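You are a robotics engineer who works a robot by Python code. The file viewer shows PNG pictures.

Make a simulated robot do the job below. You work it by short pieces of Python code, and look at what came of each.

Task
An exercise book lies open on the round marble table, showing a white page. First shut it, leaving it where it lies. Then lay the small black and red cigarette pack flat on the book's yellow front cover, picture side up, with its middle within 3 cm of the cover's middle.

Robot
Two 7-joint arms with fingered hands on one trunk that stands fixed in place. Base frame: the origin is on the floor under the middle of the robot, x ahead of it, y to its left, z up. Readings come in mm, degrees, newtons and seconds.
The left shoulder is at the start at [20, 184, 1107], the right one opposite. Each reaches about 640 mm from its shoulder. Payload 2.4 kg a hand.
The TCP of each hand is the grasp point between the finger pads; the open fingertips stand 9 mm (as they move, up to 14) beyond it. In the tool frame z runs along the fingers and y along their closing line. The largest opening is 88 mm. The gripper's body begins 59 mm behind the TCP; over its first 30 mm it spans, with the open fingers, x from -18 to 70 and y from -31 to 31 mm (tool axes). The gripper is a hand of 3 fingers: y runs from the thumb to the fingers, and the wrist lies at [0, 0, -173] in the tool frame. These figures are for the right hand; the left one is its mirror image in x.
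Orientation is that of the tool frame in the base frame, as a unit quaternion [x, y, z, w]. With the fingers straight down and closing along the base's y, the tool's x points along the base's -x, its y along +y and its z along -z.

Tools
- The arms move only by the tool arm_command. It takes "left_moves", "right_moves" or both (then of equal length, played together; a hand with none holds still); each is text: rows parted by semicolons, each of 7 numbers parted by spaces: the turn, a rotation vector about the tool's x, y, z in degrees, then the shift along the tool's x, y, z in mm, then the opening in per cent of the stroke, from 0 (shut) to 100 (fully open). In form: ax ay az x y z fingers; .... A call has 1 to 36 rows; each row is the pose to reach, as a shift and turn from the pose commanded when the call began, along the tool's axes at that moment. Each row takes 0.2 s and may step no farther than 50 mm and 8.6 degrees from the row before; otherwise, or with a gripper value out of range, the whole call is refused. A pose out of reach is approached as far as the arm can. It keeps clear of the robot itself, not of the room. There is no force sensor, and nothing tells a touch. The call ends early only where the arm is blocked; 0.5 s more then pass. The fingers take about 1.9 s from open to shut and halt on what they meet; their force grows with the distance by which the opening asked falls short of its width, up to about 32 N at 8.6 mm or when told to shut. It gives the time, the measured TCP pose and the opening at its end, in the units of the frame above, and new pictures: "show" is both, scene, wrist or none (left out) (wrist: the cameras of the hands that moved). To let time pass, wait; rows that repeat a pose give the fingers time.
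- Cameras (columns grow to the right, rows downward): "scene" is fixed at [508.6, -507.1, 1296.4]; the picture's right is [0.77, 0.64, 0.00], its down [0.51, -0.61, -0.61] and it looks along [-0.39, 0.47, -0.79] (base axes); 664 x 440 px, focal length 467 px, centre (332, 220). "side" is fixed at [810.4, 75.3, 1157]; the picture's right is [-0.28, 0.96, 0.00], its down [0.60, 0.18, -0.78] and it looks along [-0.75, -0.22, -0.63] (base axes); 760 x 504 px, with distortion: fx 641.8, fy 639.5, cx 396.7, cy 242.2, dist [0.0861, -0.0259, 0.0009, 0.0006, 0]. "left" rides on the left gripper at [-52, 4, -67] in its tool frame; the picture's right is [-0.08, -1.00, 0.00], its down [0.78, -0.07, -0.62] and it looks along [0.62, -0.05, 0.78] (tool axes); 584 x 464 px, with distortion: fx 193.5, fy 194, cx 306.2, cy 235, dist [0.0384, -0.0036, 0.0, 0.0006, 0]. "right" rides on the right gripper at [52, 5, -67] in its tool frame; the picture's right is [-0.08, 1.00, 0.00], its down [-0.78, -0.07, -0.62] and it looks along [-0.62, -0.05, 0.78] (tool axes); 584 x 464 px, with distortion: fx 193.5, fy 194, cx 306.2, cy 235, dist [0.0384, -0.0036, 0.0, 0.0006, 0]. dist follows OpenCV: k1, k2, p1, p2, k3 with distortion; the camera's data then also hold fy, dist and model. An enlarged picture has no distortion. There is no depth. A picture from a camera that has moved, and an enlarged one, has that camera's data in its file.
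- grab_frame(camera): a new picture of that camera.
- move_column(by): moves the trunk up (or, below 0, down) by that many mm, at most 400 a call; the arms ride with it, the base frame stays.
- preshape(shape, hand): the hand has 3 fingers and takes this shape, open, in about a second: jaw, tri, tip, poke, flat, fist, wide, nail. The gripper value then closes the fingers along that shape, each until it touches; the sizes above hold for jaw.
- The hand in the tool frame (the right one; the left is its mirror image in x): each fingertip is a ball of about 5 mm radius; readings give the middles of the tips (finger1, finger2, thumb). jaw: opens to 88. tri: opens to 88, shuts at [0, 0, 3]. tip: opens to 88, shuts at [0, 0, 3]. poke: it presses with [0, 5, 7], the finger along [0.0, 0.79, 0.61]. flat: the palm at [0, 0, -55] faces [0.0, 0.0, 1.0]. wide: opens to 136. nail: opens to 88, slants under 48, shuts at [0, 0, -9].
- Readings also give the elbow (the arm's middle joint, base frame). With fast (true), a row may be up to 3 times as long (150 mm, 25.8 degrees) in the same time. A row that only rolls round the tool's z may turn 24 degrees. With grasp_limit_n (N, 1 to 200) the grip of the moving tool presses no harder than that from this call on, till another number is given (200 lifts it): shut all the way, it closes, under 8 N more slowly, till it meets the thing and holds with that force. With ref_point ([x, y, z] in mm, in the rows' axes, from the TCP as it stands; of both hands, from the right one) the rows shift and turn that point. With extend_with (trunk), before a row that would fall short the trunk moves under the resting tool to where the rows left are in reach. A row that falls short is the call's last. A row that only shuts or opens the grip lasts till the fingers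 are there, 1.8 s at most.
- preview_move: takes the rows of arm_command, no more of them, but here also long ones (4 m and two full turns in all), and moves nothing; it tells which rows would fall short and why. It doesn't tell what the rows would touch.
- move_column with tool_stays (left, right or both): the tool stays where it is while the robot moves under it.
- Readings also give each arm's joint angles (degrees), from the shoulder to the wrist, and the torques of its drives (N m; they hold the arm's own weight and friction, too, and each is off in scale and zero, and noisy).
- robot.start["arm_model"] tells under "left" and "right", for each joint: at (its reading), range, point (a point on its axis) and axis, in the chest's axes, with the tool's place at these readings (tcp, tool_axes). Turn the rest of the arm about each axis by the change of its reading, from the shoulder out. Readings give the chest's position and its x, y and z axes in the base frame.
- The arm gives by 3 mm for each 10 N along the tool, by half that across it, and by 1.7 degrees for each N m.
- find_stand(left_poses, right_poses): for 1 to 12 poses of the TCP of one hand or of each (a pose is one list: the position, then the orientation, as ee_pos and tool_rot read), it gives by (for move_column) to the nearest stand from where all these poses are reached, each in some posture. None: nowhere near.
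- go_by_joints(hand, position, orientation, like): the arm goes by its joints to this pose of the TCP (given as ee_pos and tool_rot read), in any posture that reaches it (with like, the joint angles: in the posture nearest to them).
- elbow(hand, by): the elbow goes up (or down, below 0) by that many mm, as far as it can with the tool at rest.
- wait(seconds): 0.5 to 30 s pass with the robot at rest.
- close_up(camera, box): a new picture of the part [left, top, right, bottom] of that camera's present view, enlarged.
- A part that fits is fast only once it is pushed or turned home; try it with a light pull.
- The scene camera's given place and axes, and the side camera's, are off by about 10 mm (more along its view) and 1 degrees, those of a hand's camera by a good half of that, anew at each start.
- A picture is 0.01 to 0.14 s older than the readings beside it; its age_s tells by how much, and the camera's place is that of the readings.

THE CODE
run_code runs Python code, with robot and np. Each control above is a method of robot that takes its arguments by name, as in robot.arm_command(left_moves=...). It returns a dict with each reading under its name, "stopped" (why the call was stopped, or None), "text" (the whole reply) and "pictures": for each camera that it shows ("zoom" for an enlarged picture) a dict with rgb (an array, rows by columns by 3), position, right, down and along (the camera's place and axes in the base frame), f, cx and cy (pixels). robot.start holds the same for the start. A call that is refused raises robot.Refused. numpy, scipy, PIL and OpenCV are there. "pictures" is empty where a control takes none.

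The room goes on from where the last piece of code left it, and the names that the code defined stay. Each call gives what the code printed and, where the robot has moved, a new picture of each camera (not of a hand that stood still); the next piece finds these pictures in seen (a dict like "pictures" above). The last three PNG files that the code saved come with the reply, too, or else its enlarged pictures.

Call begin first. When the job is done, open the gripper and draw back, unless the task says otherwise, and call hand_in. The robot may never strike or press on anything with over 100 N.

Request:
begin()

```text
The code runs in /workdir/runs/start0.
time: 0.0
left_ee_pos: [274.7, -30.6, 851.2]
left_tool_rot: [0.001, 1.0, 0.0, 0.0]
left_finger_gap: 88.0
left_shape: jaw
left_fingertips: [[-7.9, 48.5, 3.1], [7.6, 49.5, 3.2], [0.1, -49.7, 3.1]]
left_joint angles: [102.6, -1.8, 56.7, 97.6, 100.1, 55.6, 2.4]
left_joint torques: [6.89, 0.81, 2.44, -0.83, 0.07, -0.03, 0.07]
left_elbow: [254.6, 155.5, 1147.1]
right_ee_pos: [184.8, -269.0, 876.0]
right_tool_rot: [0.0, 1.0, 0.001, -0.001]
right_finger_gap: 88.2
right_shape: jaw
right_fingertips: [[8.7, 48.9, 3.8], [-8.5, 49.5, 3.9], [0.3, -49.9, 2.9]]
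right_joint angles: [136.9, 3.4, -27.1, 143.8, -74.9, 16.4, -38.4]
right_joint torques: [3.36, -0.95, -0.96, -0.03, 0.05, 0.08, -0.05]
right_elbow: [198.5, -212.3, 1268.1]
trunk travel left (down, up): [-320.0, 510.0]
chest position: [-0.3, 0.1, 1105.9]
chest axes: [[1.0, 0.0, -0.0003], [0.0, 1.0, 0.0001], [0.0003, -0.0001, 1.0]]
at 0 s; pictures: scene, right, left, side
```

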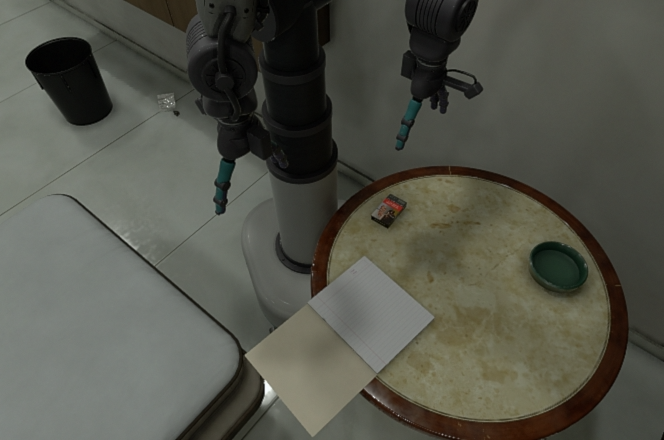

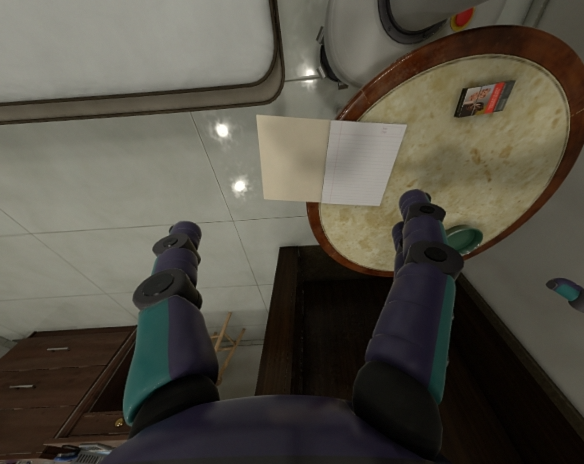

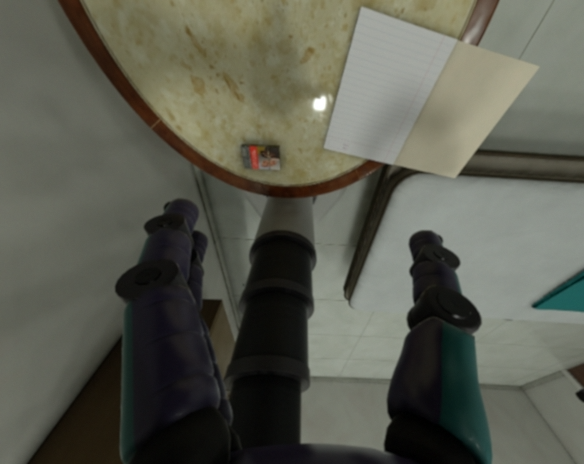

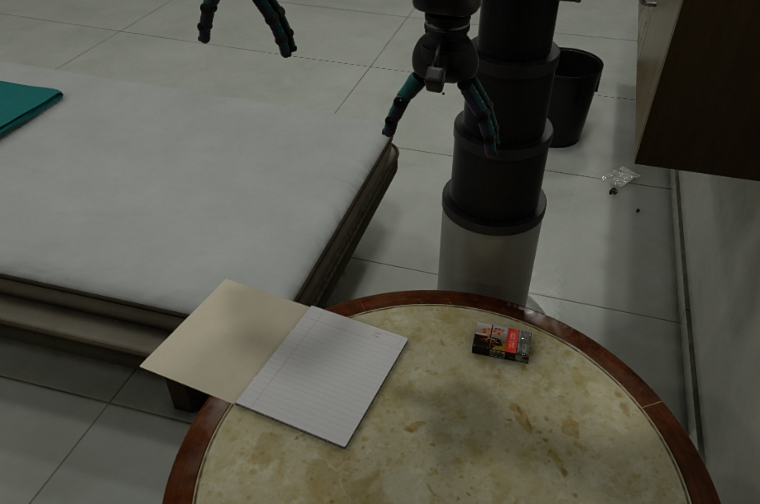

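```python
import numpy as np
from PIL import Image
s=robot.start
print(s.keys())
for k,v in s['pictures'].items():
    print(k,{a:(b if a!='rgb' else b.shape) for a,b in v.items()})
print(s['arm_model'])
r=robot.close_up(camera='side',box=[120,250,440,470]); 
z=r['pictures']['zoom']; print({a:(b if a!='rgb' else b.shape) for a,b in z.items()})
Image.fromarray(z['rgb']).save('a.png')
r=robot.close_up(camera='scene',box=[230,235,460,440]); z2=r['pictures']['zoom']
Image.fromarray(z2['rgb']).save('b.png')
r=robot.close_up(camera='side',box=[440,295,560,385]); z3=r['pictures']['zoom']
Image.fromarray(z3['rgb']).save('c.png')
```

```text
dict_keys(['stopped', 'text', 'time', 'left_ee_pos', 'left_tool_rot', 'left_finger_gap', 'left_shape', 'left_fingertips', 'left_joint angles', 'left_joint torques', 'left_elbow', 'right_ee_pos', 'right_tool_rot', 'right_finger_gap', 'right_shape', 'right_fingertips', 'right_joint angles', 'right_joint torques', 'right_elbow', 'trunk travel left (down, up)', 'chest position', 'chest axes', 'pictures', 'arm_model'])
scene {'position': array([ 508.6, -507.1, 1296.4]), 'right': array([0.7694, 0.6388, 0.    ]), 'down': array([ 0.5068, -0.6104, -0.6087]), 'along': array([-0.3888,  0.4684, -0.7934]), 'f': 467.4, 'cx': 332.0, 'cy': 220.0, 'age_s': 0.094, 'rgb': (440, 664, 3)}
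right {'position': array([ 133.4, -265.1,  944.4]), 'right': array([0.0833, 0.9965, 0.0013]), 'down': array([ 0.7817, -0.0661,  0.6201]), 'along': array([ 0.6181, -0.0507, -0.7845]), 'f': 193.5, 'cx': 306.2, 'cy': 235.0, 'fy': 194.0, 'dist': array([ 0.0384, -0.0036,  0.    ,  0.0006,  0.    ]), 'model': 'radial', 'age_s': 0.12, 'rgb': (464, 584, 3)}
left {'position': array([326.2, -26.3, 918.1]), 'right': array([ 0.0844, -0.9964, -0.    ]), 'down': array([-0.7807, -0.0662,  0.6215]), 'along': array([-0.6192, -0.0525, -0.7835]), 'f': 193.5, 'cx': 306.2, 'cy': 235.0, 'fy': 194.0, 'dist': array([ 0.0384, -0.0036,  0.    ,  0.0006,  0.    ]), 'model': 'radial', 'age_s': 0.108, 'rgb': (464, 584, 3)}
side {'position': array([ 810.4,   75.3, 1157. ]), 'right': array([-0.2808,  0.9598,  0.    ]), 'down': array([ 0.6025,  0.1763, -0.7784]), 'along': array([-0.7471, -0.2186, -0.6277]), 'f': 641.8, 'cx': 396.7, 'cy': 242.2, 'fy': 639.5, 'dist': array([ 0.0861, -0.0259,  0.0009,  0.0006,  0.    ]), 'model': 'radial', 'age_s': 0.102, 'rgb': (504, 760, 3)}
{'left': {'at': [102.65, -1.77, 56.71, 97.6, 100.14, 55.57, 2.44], 'range': [[-66.0, 170.0], [-23.0, 147.0], [-147.0, 147.0], [2.0, 144.0], [-164.0, 164.0], [-115.0, 115.0], [-172.0, 172.0]], 'point': [[19.7, 123.3, 0.2], [19.7, 184.4, 0.2], [89.7, 182.2, 15.9], [255.5, 155.1, 38.4], [278.7, 93.2, 2.3], [273.4, -30.6, -82.6], [273.5, -30.6, -137.6]], 'axis': [[0.0, -1.0, 0.0001], [-0.2192, 0.0001, 0.9757], [-0.9752, 0.031, -0.2191], [0.1998, 0.5485, -0.8119], [0.0348, 0.8241, 0.5653], [0.9991, -0.0424, 0.0003], [-0.0003, 0.0001, 1.0]], 'slides': [False, False, False, False, False, False, False], 'tcp': [273.5, -30.6, -255.7], 'tool_axes': [[-1.0, -0.0001, -0.0003], [-0.0001, 1.0, -0.0001], [0.0003, -0.0001, -1.0]]}, 'right': {'at':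 [136.93, 3.42, -27.14, 143.81, -74.86, 16.42, -38.37], 'range': [[-66.0, 170.0], [-23.0, 147.0], [-147.0, 147.0], [2.0, 144.0], [-164.0, 164.0], [-115.0, 115.0], [-172.0, 172.0]], 'point': [[19.7, -123.1, 0.2], [19.7, -184.2, 0.2], [68.6, -188.5, 52.6], [199.3, -210.4, 158.3], [210.7, -236.6, 88.5], [184.1, -269.7, -55.5], [184.0, -269.7, -110.5]], 'axis': [[0.0, -1.0, 0.0001], [0.7307, -0.0001, -0.6827], [0.6815, -0.0597, 0.7294], [0.3696, 0.8883, -0.2726], [-0.177, -0.2207, -0.9591], [0.784, -0.6208, -0.0019], [-0.0016, 0.0009, -1.0]], 'slides': [False, False, False, False, False, False, False], 'tcp': [183.8, -269.6, -228.6], 'tool_axes': [[-1.0, 0.0001, 0.0016], [0.0001, 1.0, 0.0009], [-0.0016, 0.0009, -1.0]]}}
{'position': array([ 810.4,   75.3, 1157. ]), 'right': array([-0.2808,  0.9598,  0.    ]), 'down': array([ 0.6025,  0.1763, -0.7784]), 'along': array([-0.7471, -0.2186, -0.6277]), 'f': 1482.7, 'cx': 645.2, 'cy': -17.6, 'age_s': 0.102, 'rgb': (505, 760, 3)}
at 0 s; pictures: a.png, b.png, c.png
```

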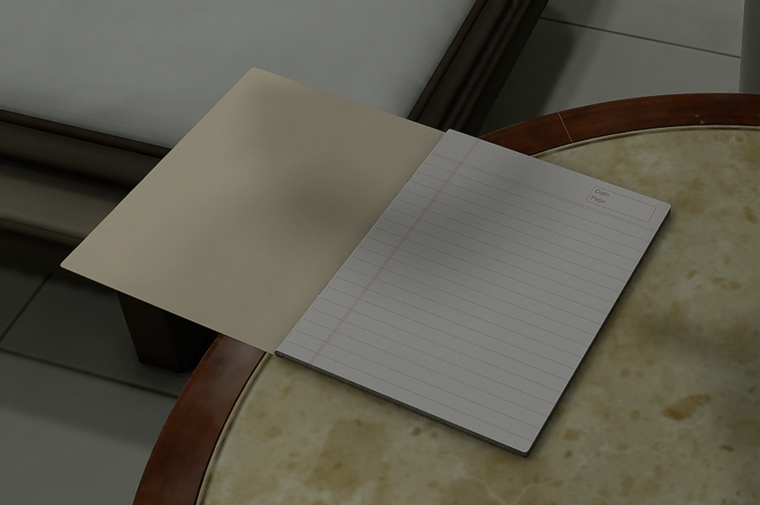

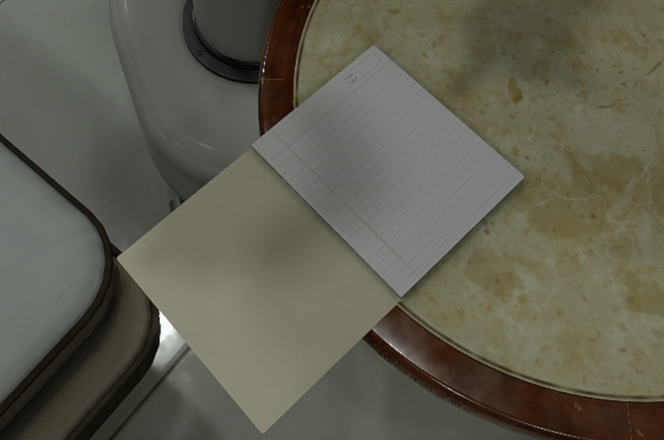

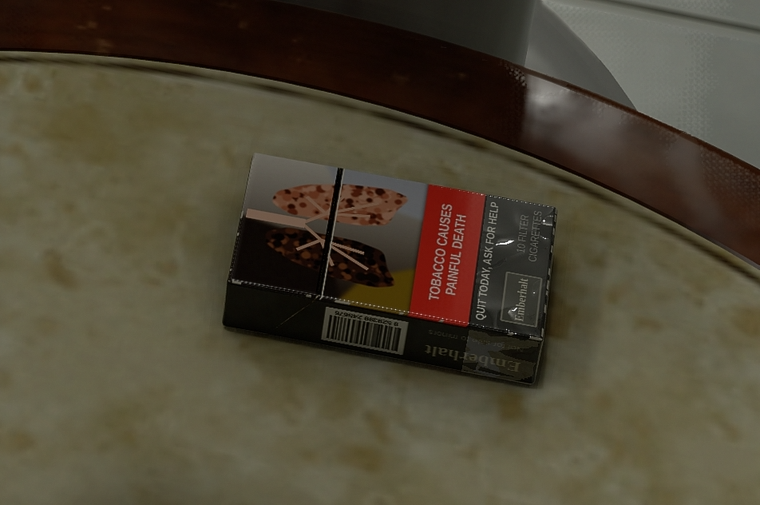

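```python
import cv2
from scipy.spatial.transform import Rotation as Rot
def ray(c,u,v):
    fx=c['f']; fy=c.get('fy',fx)
    if 'dist' in c and c['dist'] is not None:
        K=np.array([[fx,0,c['cx']],[0,fy,c['cy']],[0,0,1.]])
        p=cv2.undistortPointsIter(np.array([[[u,v]]],float),K,np.array(c['dist'],float),None,None,(3,100,1e-9))[0,0]
    else: p=np.array([(u-c['cx'])/fx,(v-c['cy'])/fy])
    d=p[0]*np.array(c['right'])+p[1]*np.array(c['down'])+np.array(c['along'])
    return np.array(c['position'],float),d/np.linalg.norm(d)
def proj(c,P):
    P=np.atleast_2d(P).astype(float)-c['position']
    X=np.stack([P@c['right'],P@c['down'],P@c['along']],1)
    fx=c['f']; fy=c.get('fy',fx)
    K=np.array([[fx,0,c['cx']],[0,fy,c['cy']],[0,0,1.]])
    return cv2.projectPoints(X,np.zeros(3),np.zeros(3),K,np.array(c.get('dist',np.zeros(5)),float))[0][:,0]
def tri(obs):
    A=np.zeros((3,3));b=np.zeros(3);rs=[ray(*o) for o in obs]
    for o,d in rs:
        M=np.eye(3)-np.outer(d,d);A+=M;b+=M@o
    P=np.linalg.solve(A,b)
    return P,[round(float(np.linalg.norm(np.cross(P-o,d))),1) for o,d in rs]
def onz(c,u,v,z):
    o,d=ray(c,u,v);return o+d*(z-o[2])/d[2]
np.set_printoptions(precision=1,suppress=True)
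P0=s['pictures']
pts={'page_near_out':[(z,671,205),(z2,374,45),(P0['left'],324,148),(P0['right'],406.5,124.5)],
'page_far_out':[(z,527,452),(z2,524,177),(P0['left'],361,7),(P0['right'],381,206)],
'spine_near':[(z,449,129),(z2,252,146),(P0['left'],395,165),(P0['right'],331,120)],
'spine_far':[(z,276,350),(z2,402,297),(P0['left'],458,40),(P0['right'],322,203)],
'cov_near':[(z,252,67),(z2,117,259),(P0['left'],456,178),(P0['right'],256,114.5)],
'cov_far':[(z,60,265),(z2,263,433),(P0['left'],539,67),(P0['right'],264,199)]}
for k,o in pts.items():
    print(k,*tri(o),'|',*tri(o[:2]),'|',*tri(o[2:]))
for cam,box,n in [('left',[215,120,305,190],'a'),('right',[440,60,530,130],'b'),('scene',[360,185,420,235],'c')]:
    r=robot.close_up(camera=cam,box=box); globals()['zp_'+cam]=r['pictures']['zoom']; Image.fromarray(r['pictures']['zoom']['rgb']).save(n+'.png')
```

```text
page_near_out [225.4 -72.6 502.7] [7.2, 6.3, 3.1, 4.2] | [235.3 -75.2 513.6] [2.9, 2.9] | [221.8 -71.3 499.1] [0.0, 0.0]
page_far_out [407.3 -96.2 502.5] [8.4, 4.6, 2.2, 5.6] | [413.9 -99.7 513. ] [3.2, 3.2] | [403.4 -94.3 504.1] [1.7, 1.7]
spine_near [ 204.7 -223.4  503.5] [6.2, 7.0, 3.3, 5.7] | [ 215.4 -224.   513.6] [1.0, 1.0] | [ 200.4 -222.6  505.1] [1.7, 1.7]
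spine_far [ 386.8 -247.4  501.6] [7.9, 6.0, 2.8, 5.8] | [ 394.5 -248.2  514. ] [2.3, 2.3] | [ 382.3 -245.5  503.1] [1.9, 1.9]
cov_near [ 184.9 -369.4  498.7] [8.1, 7.7, 3.2, 6.5] | [ 198.  -368.4  512.8] [0.6, 0.6] | [ 180.3 -367.7  498.7] [1.8, 1.8]
cov_far [ 366.1 -394.4  497. ] [8.7, 7.4, 3.1, 5.8] | [ 375.4 -392.2  512.6] [2.0, 2.0] | [ 361.9 -393.4  495.8] [1.5, 1.5]
at 0 s; pictures: a.png, b.png, c.png
```

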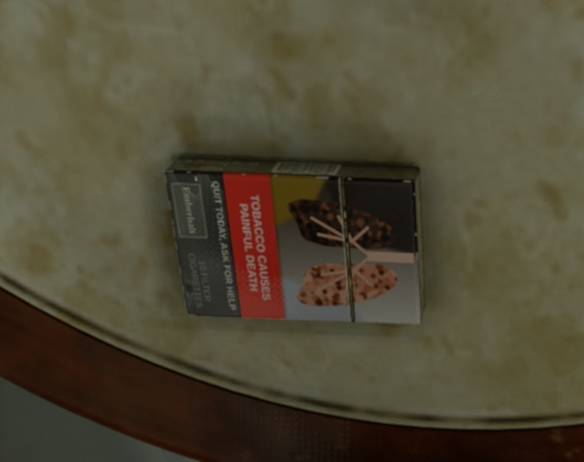

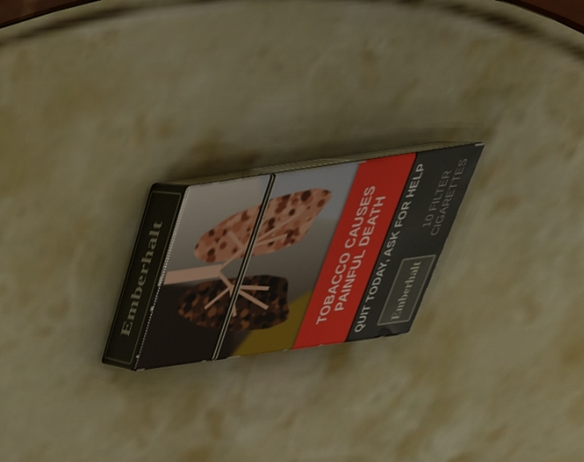

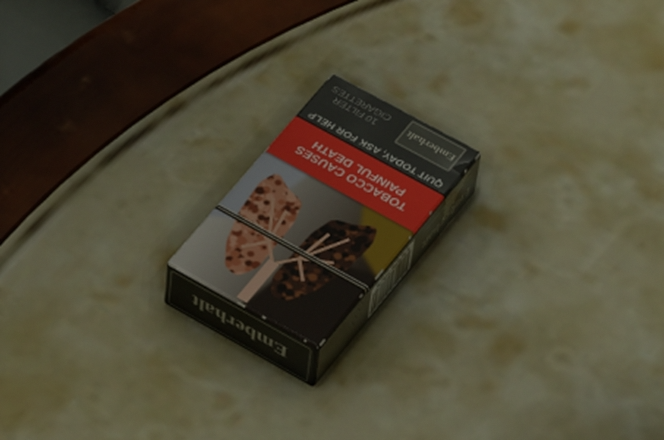

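```python
pk={'near_-y':[(z3,254,153),(zp_left,421,323),(zp_right,187,186),(zp_scene,167,264)],
'far_-y':[(z3,228,281),(zp_left,414,180),(zp_right,135,369),(zp_scene,319,349)],
'far_+y':[(z3,543,338),(zp_left,166,173),(zp_right,410,333),(zp_scene,480,153)],
'near_+y':[(z3,557,207),(zp_left,188,313),(zp_right,484,143),(zp_scene,333,74)]}
for k,o in pk.items():
    print(k,*tri(o),'|',*tri([o[0],o[3]]),'|',*tri(o[1:3]))
print('bottom', tri([(z3,223,324),(zp_right,103,361),(zp_scene,314,386)]), tri([(z3,223,324),(zp_scene,314,386)]))
import inspect
print([m for m in dir(robot) if not m.startswith('_')])
print(s['text'])
```

```text
near_-y [178.4  13.4 514.2] [7.2, 3.5, 3.7, 5.3] | [187.6   9.5 523. ] [3.3, 3.3] | [174.7  16.1 509.9] [0.5, 0.5]
far_-y [221.4  15.8 513.9] [7.6, 3.3, 4.0, 5.5] | [230.6  11.6 523.5] [3.4, 3.4] | [218.   18.6 509.7] [0.1, 0.1]
far_+y [217.8  89.4 514.6] [7.4, 3.5, 3.3, 5.4] | [226.3  85.  523.1] [4.0, 4.0] | [214.7  92.4 511.1] [0.8, 0.8]
near_+y [175.2  87.3 514.6] [7.2, 3.3, 3.6, 5.4] | [184.  83. 523.] [4.0, 4.0] | [171.6  91.1 509.3] [0.8, 0.8]
bottom (array([222.6,  14.6, 499.5]), [6.4, 5.3, 5.9]) (array([230.9,  11.6, 508.9]), [3.6, 3.6])
['Refused', 'start']
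time: 0.0
left_ee_pos: [274.7, -30.6, 851.2]
left_tool_rot: [0.001, 1.0, 0.0, 0.0]
left_finger_gap: 88.0
left_shape: jaw
left_fingertips: [[-7.9, 48.5, 3.1], [7.6, 49.5, 3.2], [0.1, -49.7, 3.1]]
left_joint angles: [102.6, -1.8, 56.7, 97.6, 100.1, 55.6, 2.4]
left_joint torques: [6.89, 0.81, 2.44, -0.83, 0.07, -0.03, 0.07]
left_elbow: [254.6, 155.5, 1147.1]
right_ee_pos: [184.8, -269.0, 876.0]
right_tool_rot: [0.0, 1.0, 0.001, -0.001]
right_finger_gap: 88.2
right_shape: jaw
right_fingertips: [[8.7, 48.9, 3.8], [-8.5, 49.5, 3.9], [0.3, -49.9, 2.9]]
right_joint angles: [136.9, 3.4, -27.1, 143.8, -74.9, 16.4, -38.4]
right_joint torques: [3.36, -0.95, -0.96, -0.03, 0.05, 0.08, -0.05]
right_elbow: [198.5, -212.3, 1268.1]
trunk travel left (down, up): [-320.0, 510.0]
chest position: [-0.3, 0.1, 1105.9]
chest axes: [[1.0, 0.0, -0.0003], [0.0, 1.0, 0.0001], [0.0003, -0.0001, 1.0]]
at 0 s; pictures: none, as the robot has not moved
```

```python
sc,sd,L,R=P0['scene'],P0['side'],P0['left'],P0['right']
print('bed corner',tri([(sc,238,352),(R,268,72),(L,398,183)]))
print('ashtray',tri([(sc,558,264),(R,460,238)]))
for z_ in (400,430,460):
    print(z_,'bed edge scene',onz(sc,60,197,z_),onz(sc,236,345,z_),onz(sc,175,438,z_),'R',onz(R,270,10,z_),onz(R,268,72,z_),onz(R,10,103,z_),'side',onz(sd,385,145,z_),onz(sd,295,295,z_),onz(sd,5,272,z_))
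rim=np.array([onz(sc,u,v,500) for u,v in [(311,275),(330,222),(380,180),(450,166),(540,188),(600,245),(628,320),(600,402),(420,428)]])
A=np.c_[2*rim[:,:2],np.ones(len(rim))];x=np.linalg.lstsq(A,(rim[:,:2]**2).sum(1),rcond=None)[0];print('table',x[:2],np.sqrt(x[2]+x[0]**2+x[1]**2))
print('wall base',onz(sd,672,180,0),onz(sd,692,440,0),onz(sc,345,165,0),onz(sc,660,360,0))
for z_ in (700,800,900): print('cab corner',onz(sd,635,163,z_),onz(sd,758,181,z_))
for k in P0:
    im=Image.fromarray((255*(P0[k]['rgb']/255.)**0.6).astype(np.uint8)); im=im.resize((im.width*2,im.height*2),Image.LANCZOS)
    if k!='left': im.save(k+'.png')
```

```text
bed corner (array([ 107.9, -342.7,  337.6]), [3.5, 13.2, 13.3])
ashtray (array([538., 161., 497.]), [6.3, 6.3])
400 bed edge scene [-502.9 -358.3  400. ] [ 123. -344.  400.] [ 166.7 -532.8  400. ] R [  35.1 -323.   400. ] [ 117.1 -344.6  400. ] [ 134.4 -926.8  400. ] side [-427.7 -315.2  400. ] [  95.7 -314.   400. ] [ 178.8 -817.2  400. ]
430 bed edge scene [-469.1 -363.3  430. ] [ 135.9 -349.5  430. ] [ 178.2 -531.9  430. ] R [  40.5 -319.8  430. ] [ 118.  -340.2  430. ] [ 134.4 -890.3  430. ] side [-378.6 -299.7  430. ] [ 124.  -298.6  430. ] [ 203.9 -781.8  430. ]
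460 bed edge scene [-435.2 -368.3  460. ] [ 148.8 -354.9  460. ] [ 189.6 -531.1  460. ] R [  45.9 -316.6  460. ] [ 118.9 -335.8  460. ] [ 134.3 -853.8  460. ] side [-329.6 -284.2  460. ] [ 152.3 -283.2  460. ] [ 228.9 -746.4  460. ]
table [409.8  23.6] 301.7414641634307
wall base [-1121.6   430.5     0. ] [-117.   431.6    0. ] [-258.4  495.1    0. ] [911.1 467.9   0. ]
cab corner [ 17.4 171.2 700. ] [ 21.5 315.8 700. ]
cab corner [190.9 150.2 800. ] [194.1 263.2 800. ]
cab corner [364.4 129.2 900. ] [366.7 210.6 900. ]
at 0 s; pictures: scene.png, right.png, side.png
```

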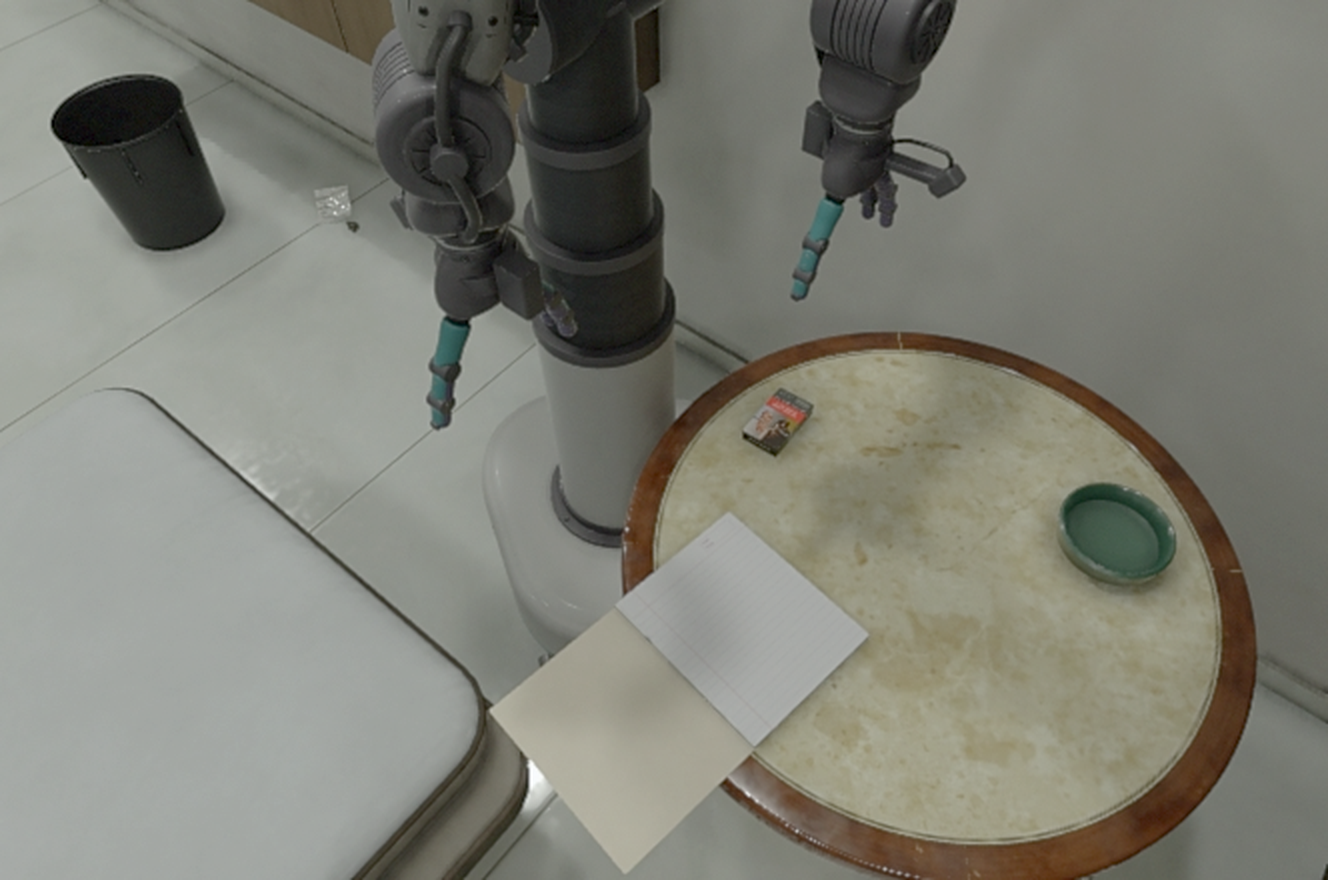

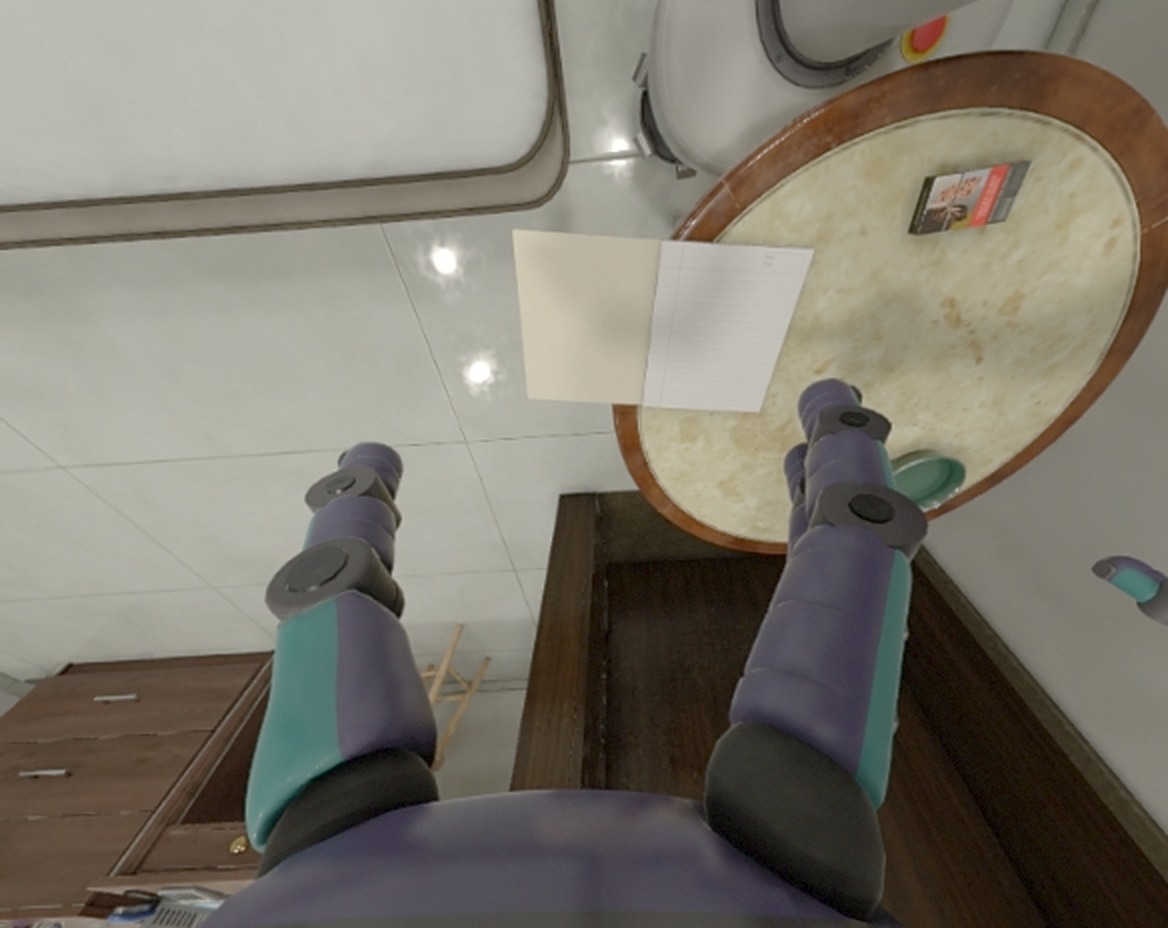

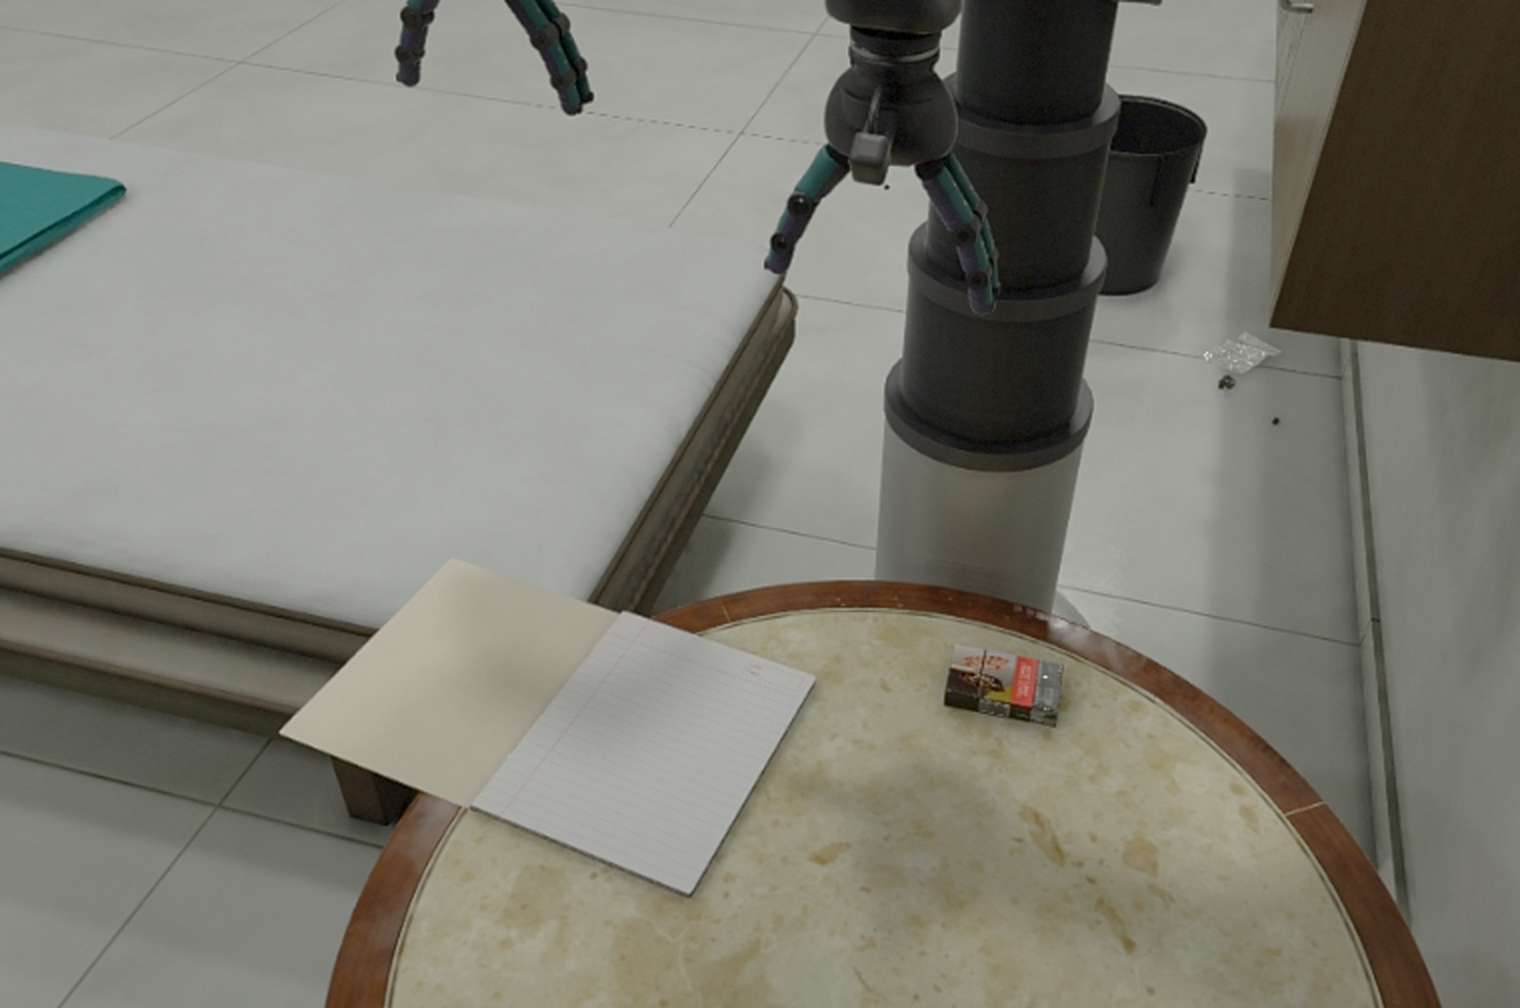

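```python
from scipy.spatial.transform import Slerp
ST=dict(s)
def upd(r):
    global ST
    for k,v in r.items():
        if k not in('pictures','text'): ST[k]=v
    return r
def pose(h): return np.array(ST[h+'_ee_pos'],float),Rot.from_quat(ST[h+'_tool_rot'])
def mkrows(h,wps,g,step=25,astep=5):
    p0,R0=pose(h); rows=[];p,Rr=p0,R0
    for w in wps:
        q=np.array(w[0],float);Q=w[1] if len(w)>1 and w[1] is not None else Rr
        n=max(1,int(np.ceil(max(np.linalg.norm(q-p)/step,np.degrees((Rr.inv()*Q).magnitude())/astep))))
        sl=Slerp([0,1],Rot.concatenate([Rr,Q]))
        for i in range(1,n+1):
            t=i/n
            rows.append(np.r_[np.degrees((R0.inv()*sl(t)).as_rotvec()),R0.inv().apply(p+(q-p)*t-p0),g])
        p,Rr=q,Q
    return rows
def txt(rows): return '; '.join(' '.join('%.2f'%x for x in r) for r in rows)
def show(h):
    print(h,'pos',ST[h+'_ee_pos'],'rot',ST[h+'_tool_rot'],'gap',ST[h+'_finger_gap'],'\n  q',ST[h+'_joint angles'],'elbow',ST[h+'_elbow'],'tau',ST[h+'_joint torques'],'chest',ST['chest position'],'stopped',ST['stopped'])
def move(h,wps,g,step=25,astep=5,**kw):
    rows=mkrows(h,wps,g,step,astep); assert len(rows)<=36,len(rows)
    r=upd(robot.arm_command(**{h+'_moves':txt(rows)},**kw)); show(h); return r
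def prev(h,wps,g=100,step=45,astep=8):
    r=robot.preview_move(**{h+'_moves':txt(mkrows(h,wps,g,step,astep))}); print(r['text']); return r
def frame(zv,xv):
    zv=np.array(zv,float);zv/=np.linalg.norm(zv);xv=np.array(xv,float);xv-=zv*(xv@zv);xv/=np.linalg.norm(xv)
    return Rot.from_matrix(np.c_[xv,np.cross(zv,xv),zv])
U=np.array([0.992,-0.126,0]);U/=np.linalg.norm(U);S=np.array([-U[1],U[0],0]);Z=np.array([0,0,1.])
H0=np.array([201,-223,501.])
def arc(a,rad,phi): f=np.radians(phi);return H0+U*a-S*rad*np.cos(f)+Z*rad*np.sin(f)
def hand(yaw,pitch,up=1):
    y,p=np.radians([yaw,pitch]); d=S*np.cos(y)+U*np.sin(y)
    return frame(d*np.cos(p)-Z*np.sin(p),Z*up)
for yaw in (0,20,35):
  for pitch in (30,40):
    for up in (1,-1):
        Q=hand(yaw,pitch,up)
        ps=[list(np.r_[p,Q.as_quat()]) for p in [arc(60,185,0)-Z*20,arc(60,125,0)-Z*20,arc(60,120,45),arc(60,120,90),arc(60,120,135),arc(60,115,160)]]
        r=robot.find_stand(right_poses=ps); print(yaw,pitch,up,r['text'][:200])
```

```text
0 30 1 by: None
0 30 -1 by: None
0 40 1 by: None
0 40 -1 by: None
20 30 1 by: None
20 30 -1 by: None
20 40 1 by: -300.0
20 40 -1 by: -300.0
35 30 1 by: -300.0
35 30 -1 by: -300.0
35 40 1 by: -300.0
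35 40 -1 by: -300.0
at 0 s; pictures: scene, side
```

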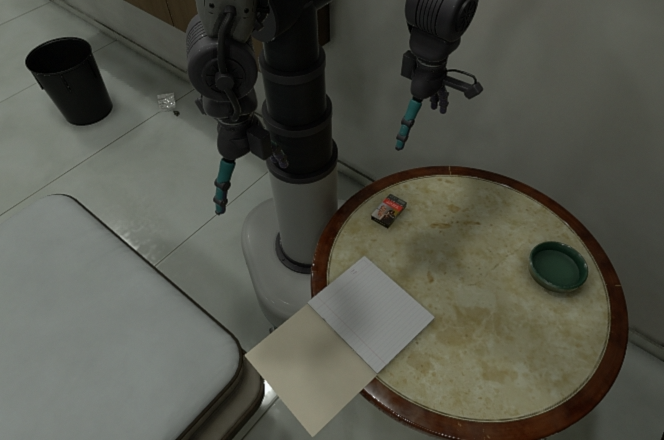

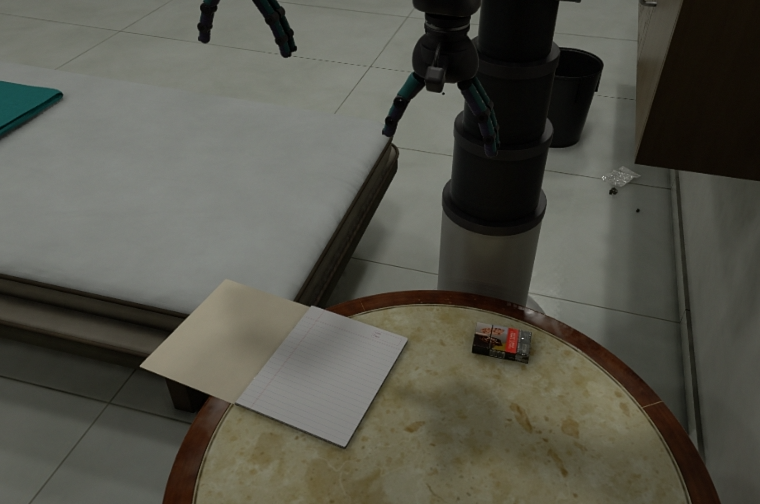

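```python
pl,Rl=pose('left')
prev('left',[([340,90,1000],Rl)])
prev('left',[([380,150,1020],frame([0.35,-0.35,-0.85],[-1,0,0]))])
Qf=hand(35,35,1); print(Qf.as_matrix().round(2).tolist(),Qf.as_quat().tolist())
pr,Rr=pose('right')
print(np.degrees((Rr.inv()*Qf).as_rotvec()))
prev('right',[([240,-400,900],Qf)])
AM=s['arm_model']
def fk(h,q,chest):
    m=AM[h];pts=[np.array(p,float) for p in m['point']];ax=[np.array(a,float) for a in m['axis']]
    tcp=np.array(m['tcp'],float);Rt=np.array(m['tool_axes'],float).T
    for i in range(7):
        Ri=Rot.from_rotvec(ax[i]/np.linalg.norm(ax[i])*np.radians(q[i]-m['at'][i])).as_matrix()
        for j in range(i+1,7): pts[j]=pts[i]+Ri@(pts[j]-pts[i]);ax[j]=Ri@ax[j]
        tcp=pts[i]+Ri@(tcp-pts[i]);Rt=Ri@Rt
    return tcp+chest,Rot.from_matrix(Rt),np.array(pts)+chest
from scipy.optimize import least_squares
def ik(h,p,Q,q0,chest,w=0.01):
    rg=np.array(AM[h]['range'])
    def f(q):
        t,Rt,_=fk(h,q,chest);return np.r_[t-p,3*np.degrees((Rt.inv()*Q).as_rotvec()),w*(q-q0)]
    o=least_squares(f,np.clip(q0,rg[:,0]+1,rg[:,1]-1),bounds=(rg[:,0],rg[:,1]));return o.x,np.linalg.norm(o.fun[:6]),fk(h,o.x,chest)[2][3]
ch=np.array([0,0,800.])
rng=np.random.default_rng(0)
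for i in range(10):
    q0=np.array([rng.uniform(0,90),rng.uniform(0,90),rng.uniform(-60,60),60,rng.uniform(-100,100),rng.uniform(-80,80),rng.uniform(-100,100)])
    print(*ik('right',arc(60,125,0)-Z*45,Qf,q0,ch))
```

```text
every row is in reach
left fingertips at the last pose, as now bent (base frame): [[347.0, 139.0, 997.0], [331.0, 139.0, 997.0], [339.0, 40.0, 997.0]]
every row is in reach
left fingertips at the last pose, as now bent (base frame): [[387.0, 196.0, 1001.0], [372.0, 193.0, 996.0], [380.0, 103.0, 1036.0]]
[[0.39, 0.74, 0.55], [0.42, -0.67, 0.61], [0.82, 0.0, -0.57]] [0.8110745645482476, 0.35909089227992624, 0.4222186938444231, -0.186930886674156]
[-62.4  27.4 119.8]
every row is in reach
right fingertips at the last pose, as now bent (base frame): [[281.0, -428.0, 907.0], [275.0, -434.0, 893.0], [204.0, -365.0, 901.0]]
[ 78.8  40.  -24.7  78.  -84.4  86.1  95.6] 0.0012407366365556722 [ 188.1 -346.3  742.7]
[ 158.8  146.7   31.9   85.8   90.    75.3 -172. ] 18.79956902615877 [ -29.1 -327.2  612.8]
[ 81.1  44.1 -20.3  78.  -90.   81.3  95.4] 0.004972052634168062 [ 179.5 -357.2  750.5]
[ 78.6  39.6 -25.   78.  -83.9  86.5  95.7] 0.003253273261437883 [ 188.8 -345.3  742. ]
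[ 55.3  80.9  57.4  78.   27.7 -45.8 -61.4] 0.00464474338298062 [  60.8 -417.   754.7]
[ 85.9  67.    6.7  78.   57.8 -57.4 -77.3] 0.0040842820675729185 [ 114.  -403.2  767.4]
[ 42.6  81.8  72.7  78.   23.1 -44.8 -58.5] 0.00638876791612645 [  53.9 -417.4  751.6]
[ 86.5  63.8   2.   78.   62.8 -60.4 -79.3] 0.00748252309222786 [ 124.3 -398.5  767.6]
[ 82.4  46.8 -17.5  78.  -93.5  78.2  95.5] 0.010953852963485113 [ 173.2 -364.   754.7]
[ 85.1  53.7 -10.2  78.   77.3 -70.7 -83.4] 0.0037698421182147264 [ 154.9 -379.8  762.8]
at 0 s; pictures: scene, side
```

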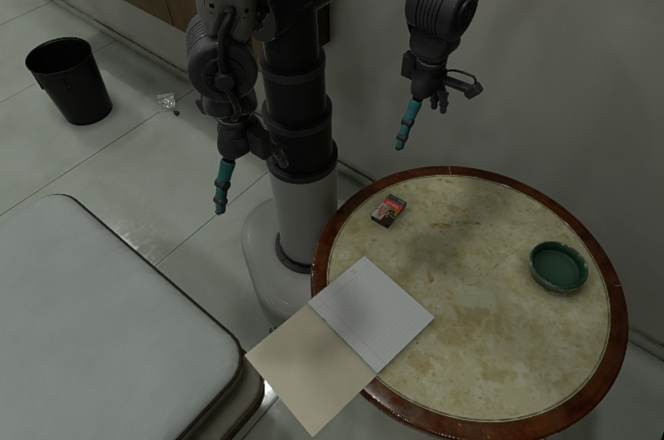

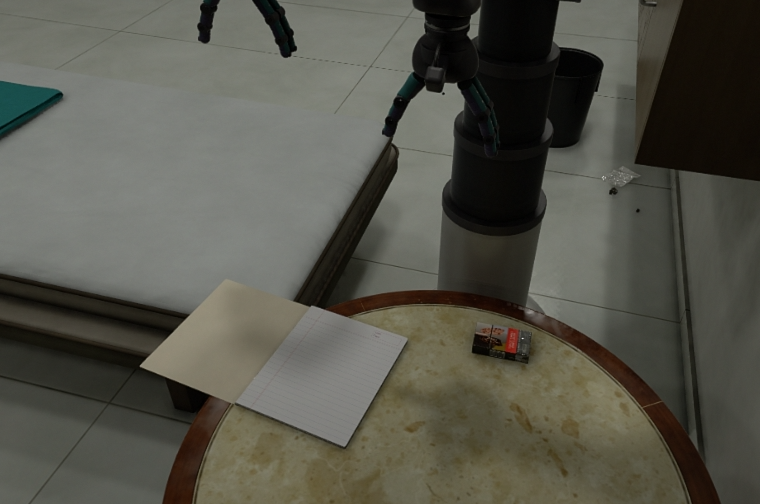

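```python
QL=frame([0,0,-1],[-0.5,-0.85,0])
r=prev('left',[([350,110,1000],QL)])
if 'every row' in r['text']:
    move('left',[([350,110,1000],QL)],100)
move('right',[([240,-400,930],Qf)],100)
```

```text
every row is in reach
left fingertips at the last pose, as now bent (base frame): [[310.0, 142.0, 997.0], [302.0, 128.0, 997.0], [392.0, 85.0, 997.0]]
left pos [347.7, 110.9, 999.0] rot [-0.499, 0.867, 0.0, 0.001] gap 88.0 
  q [125.9, 27.5, 56.0, 97.7, 120.5, 72.7, 25.8] elbow [208.1, 277.0, 1227.6] tau [7.04, 0.09, 2.16, -1.35, -0.04, 0.01, 0.02] chest [-0.3, 0.2, 1105.9] stopped None
right pos [238.0, -400.7, 933.4] rot [0.811, 0.358, 0.424, -0.187] gap 88.2 
  q [123.3, 39.1, -58.2, 94.0, -105.7, 92.8, 105.3] elbow [167.7, -353.8, 1189.7] tau [2.71, -3.26, -1.6, -1.14, 0.1, 0.39, -0.05] chest [-0.3, 0.1, 1106.2] stopped None
at 9 s; pictures: scene, right, left, side
```

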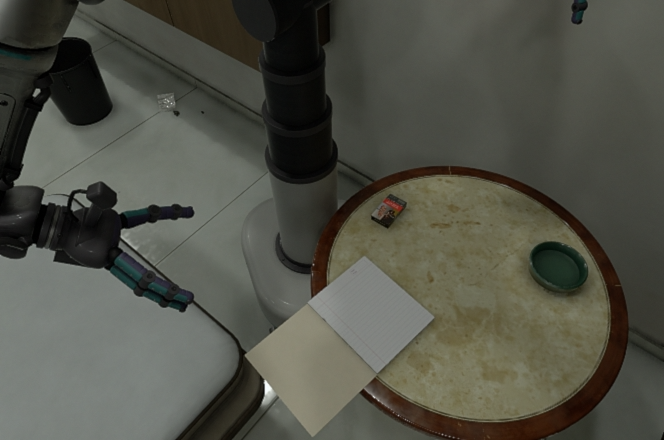

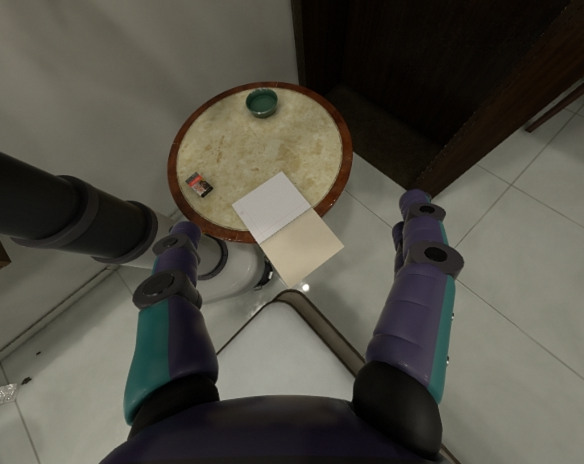

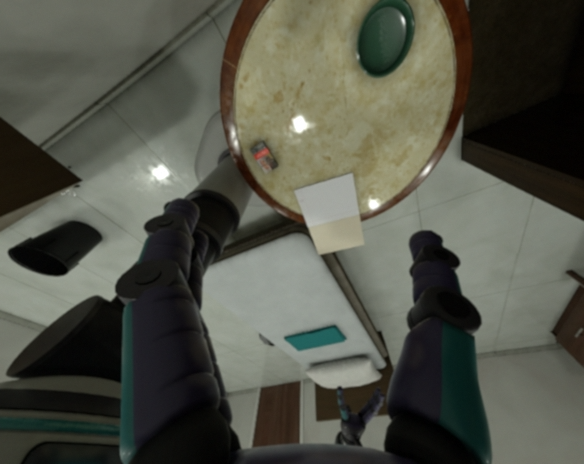

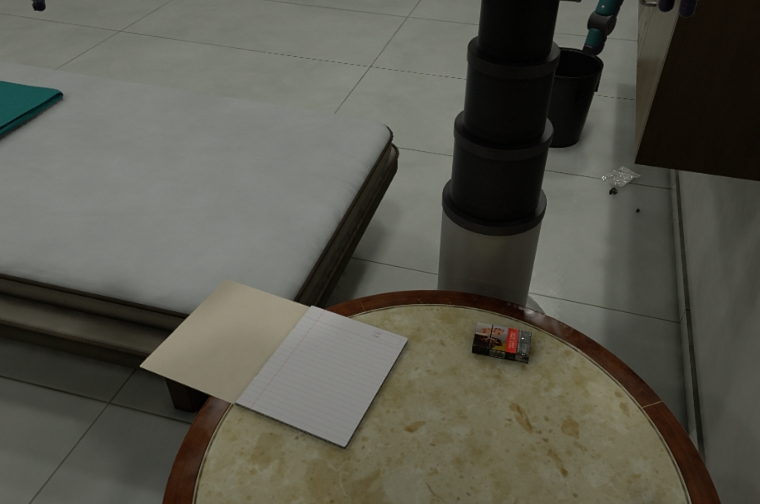

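```python
P1=dict(seen)
r=upd(robot.move_column(by=-300)); show('right'); show('left')
r=robot.grab_frame(camera='right'); c2=r['pictures']['right']
print(proj(c2,[tri(o[2:])[0] for o in pts.values()]))
Image.fromarray(c2['rgb']).resize((1168,928),Image.LANCZOS).save('a.png')
```

```text
right pos [238.9, -401.8, 633.1] rot [0.81, 0.358, 0.425, -0.186] gap 88.2 
  q [124.1, 39.5, -57.9, 93.9, -106.4, 92.0, 105.5] elbow [167.1, -354.0, 894.2] tau [2.48, -3.15, -1.47, -1.37, 0.17, 0.22, -0.06] chest [0.3, -0.0, 808.2] stopped None
left pos [348.4, 109.9, 699.4] rot [-0.498, 0.867, 0.0, 0.0] gap 88.0 
  q [125.8, 27.4, 56.0, 97.6, 120.4, 72.7, 25.6] elbow [207.1, 274.2, 924.7] tau [6.36, 0.11, 2.18, -1.36, -0.04, -0.1, 0.09] chest [0.3, -0.0, 808.2] stopped None
[[144.9 119.8]
 [246.9  54.8]
 [190.8 191.2]
 [306.  115.3]
 [255.4 287.3]
 [380.3 193.2]]
at 13 s; pictures: scene, right, left, side, a.png
```

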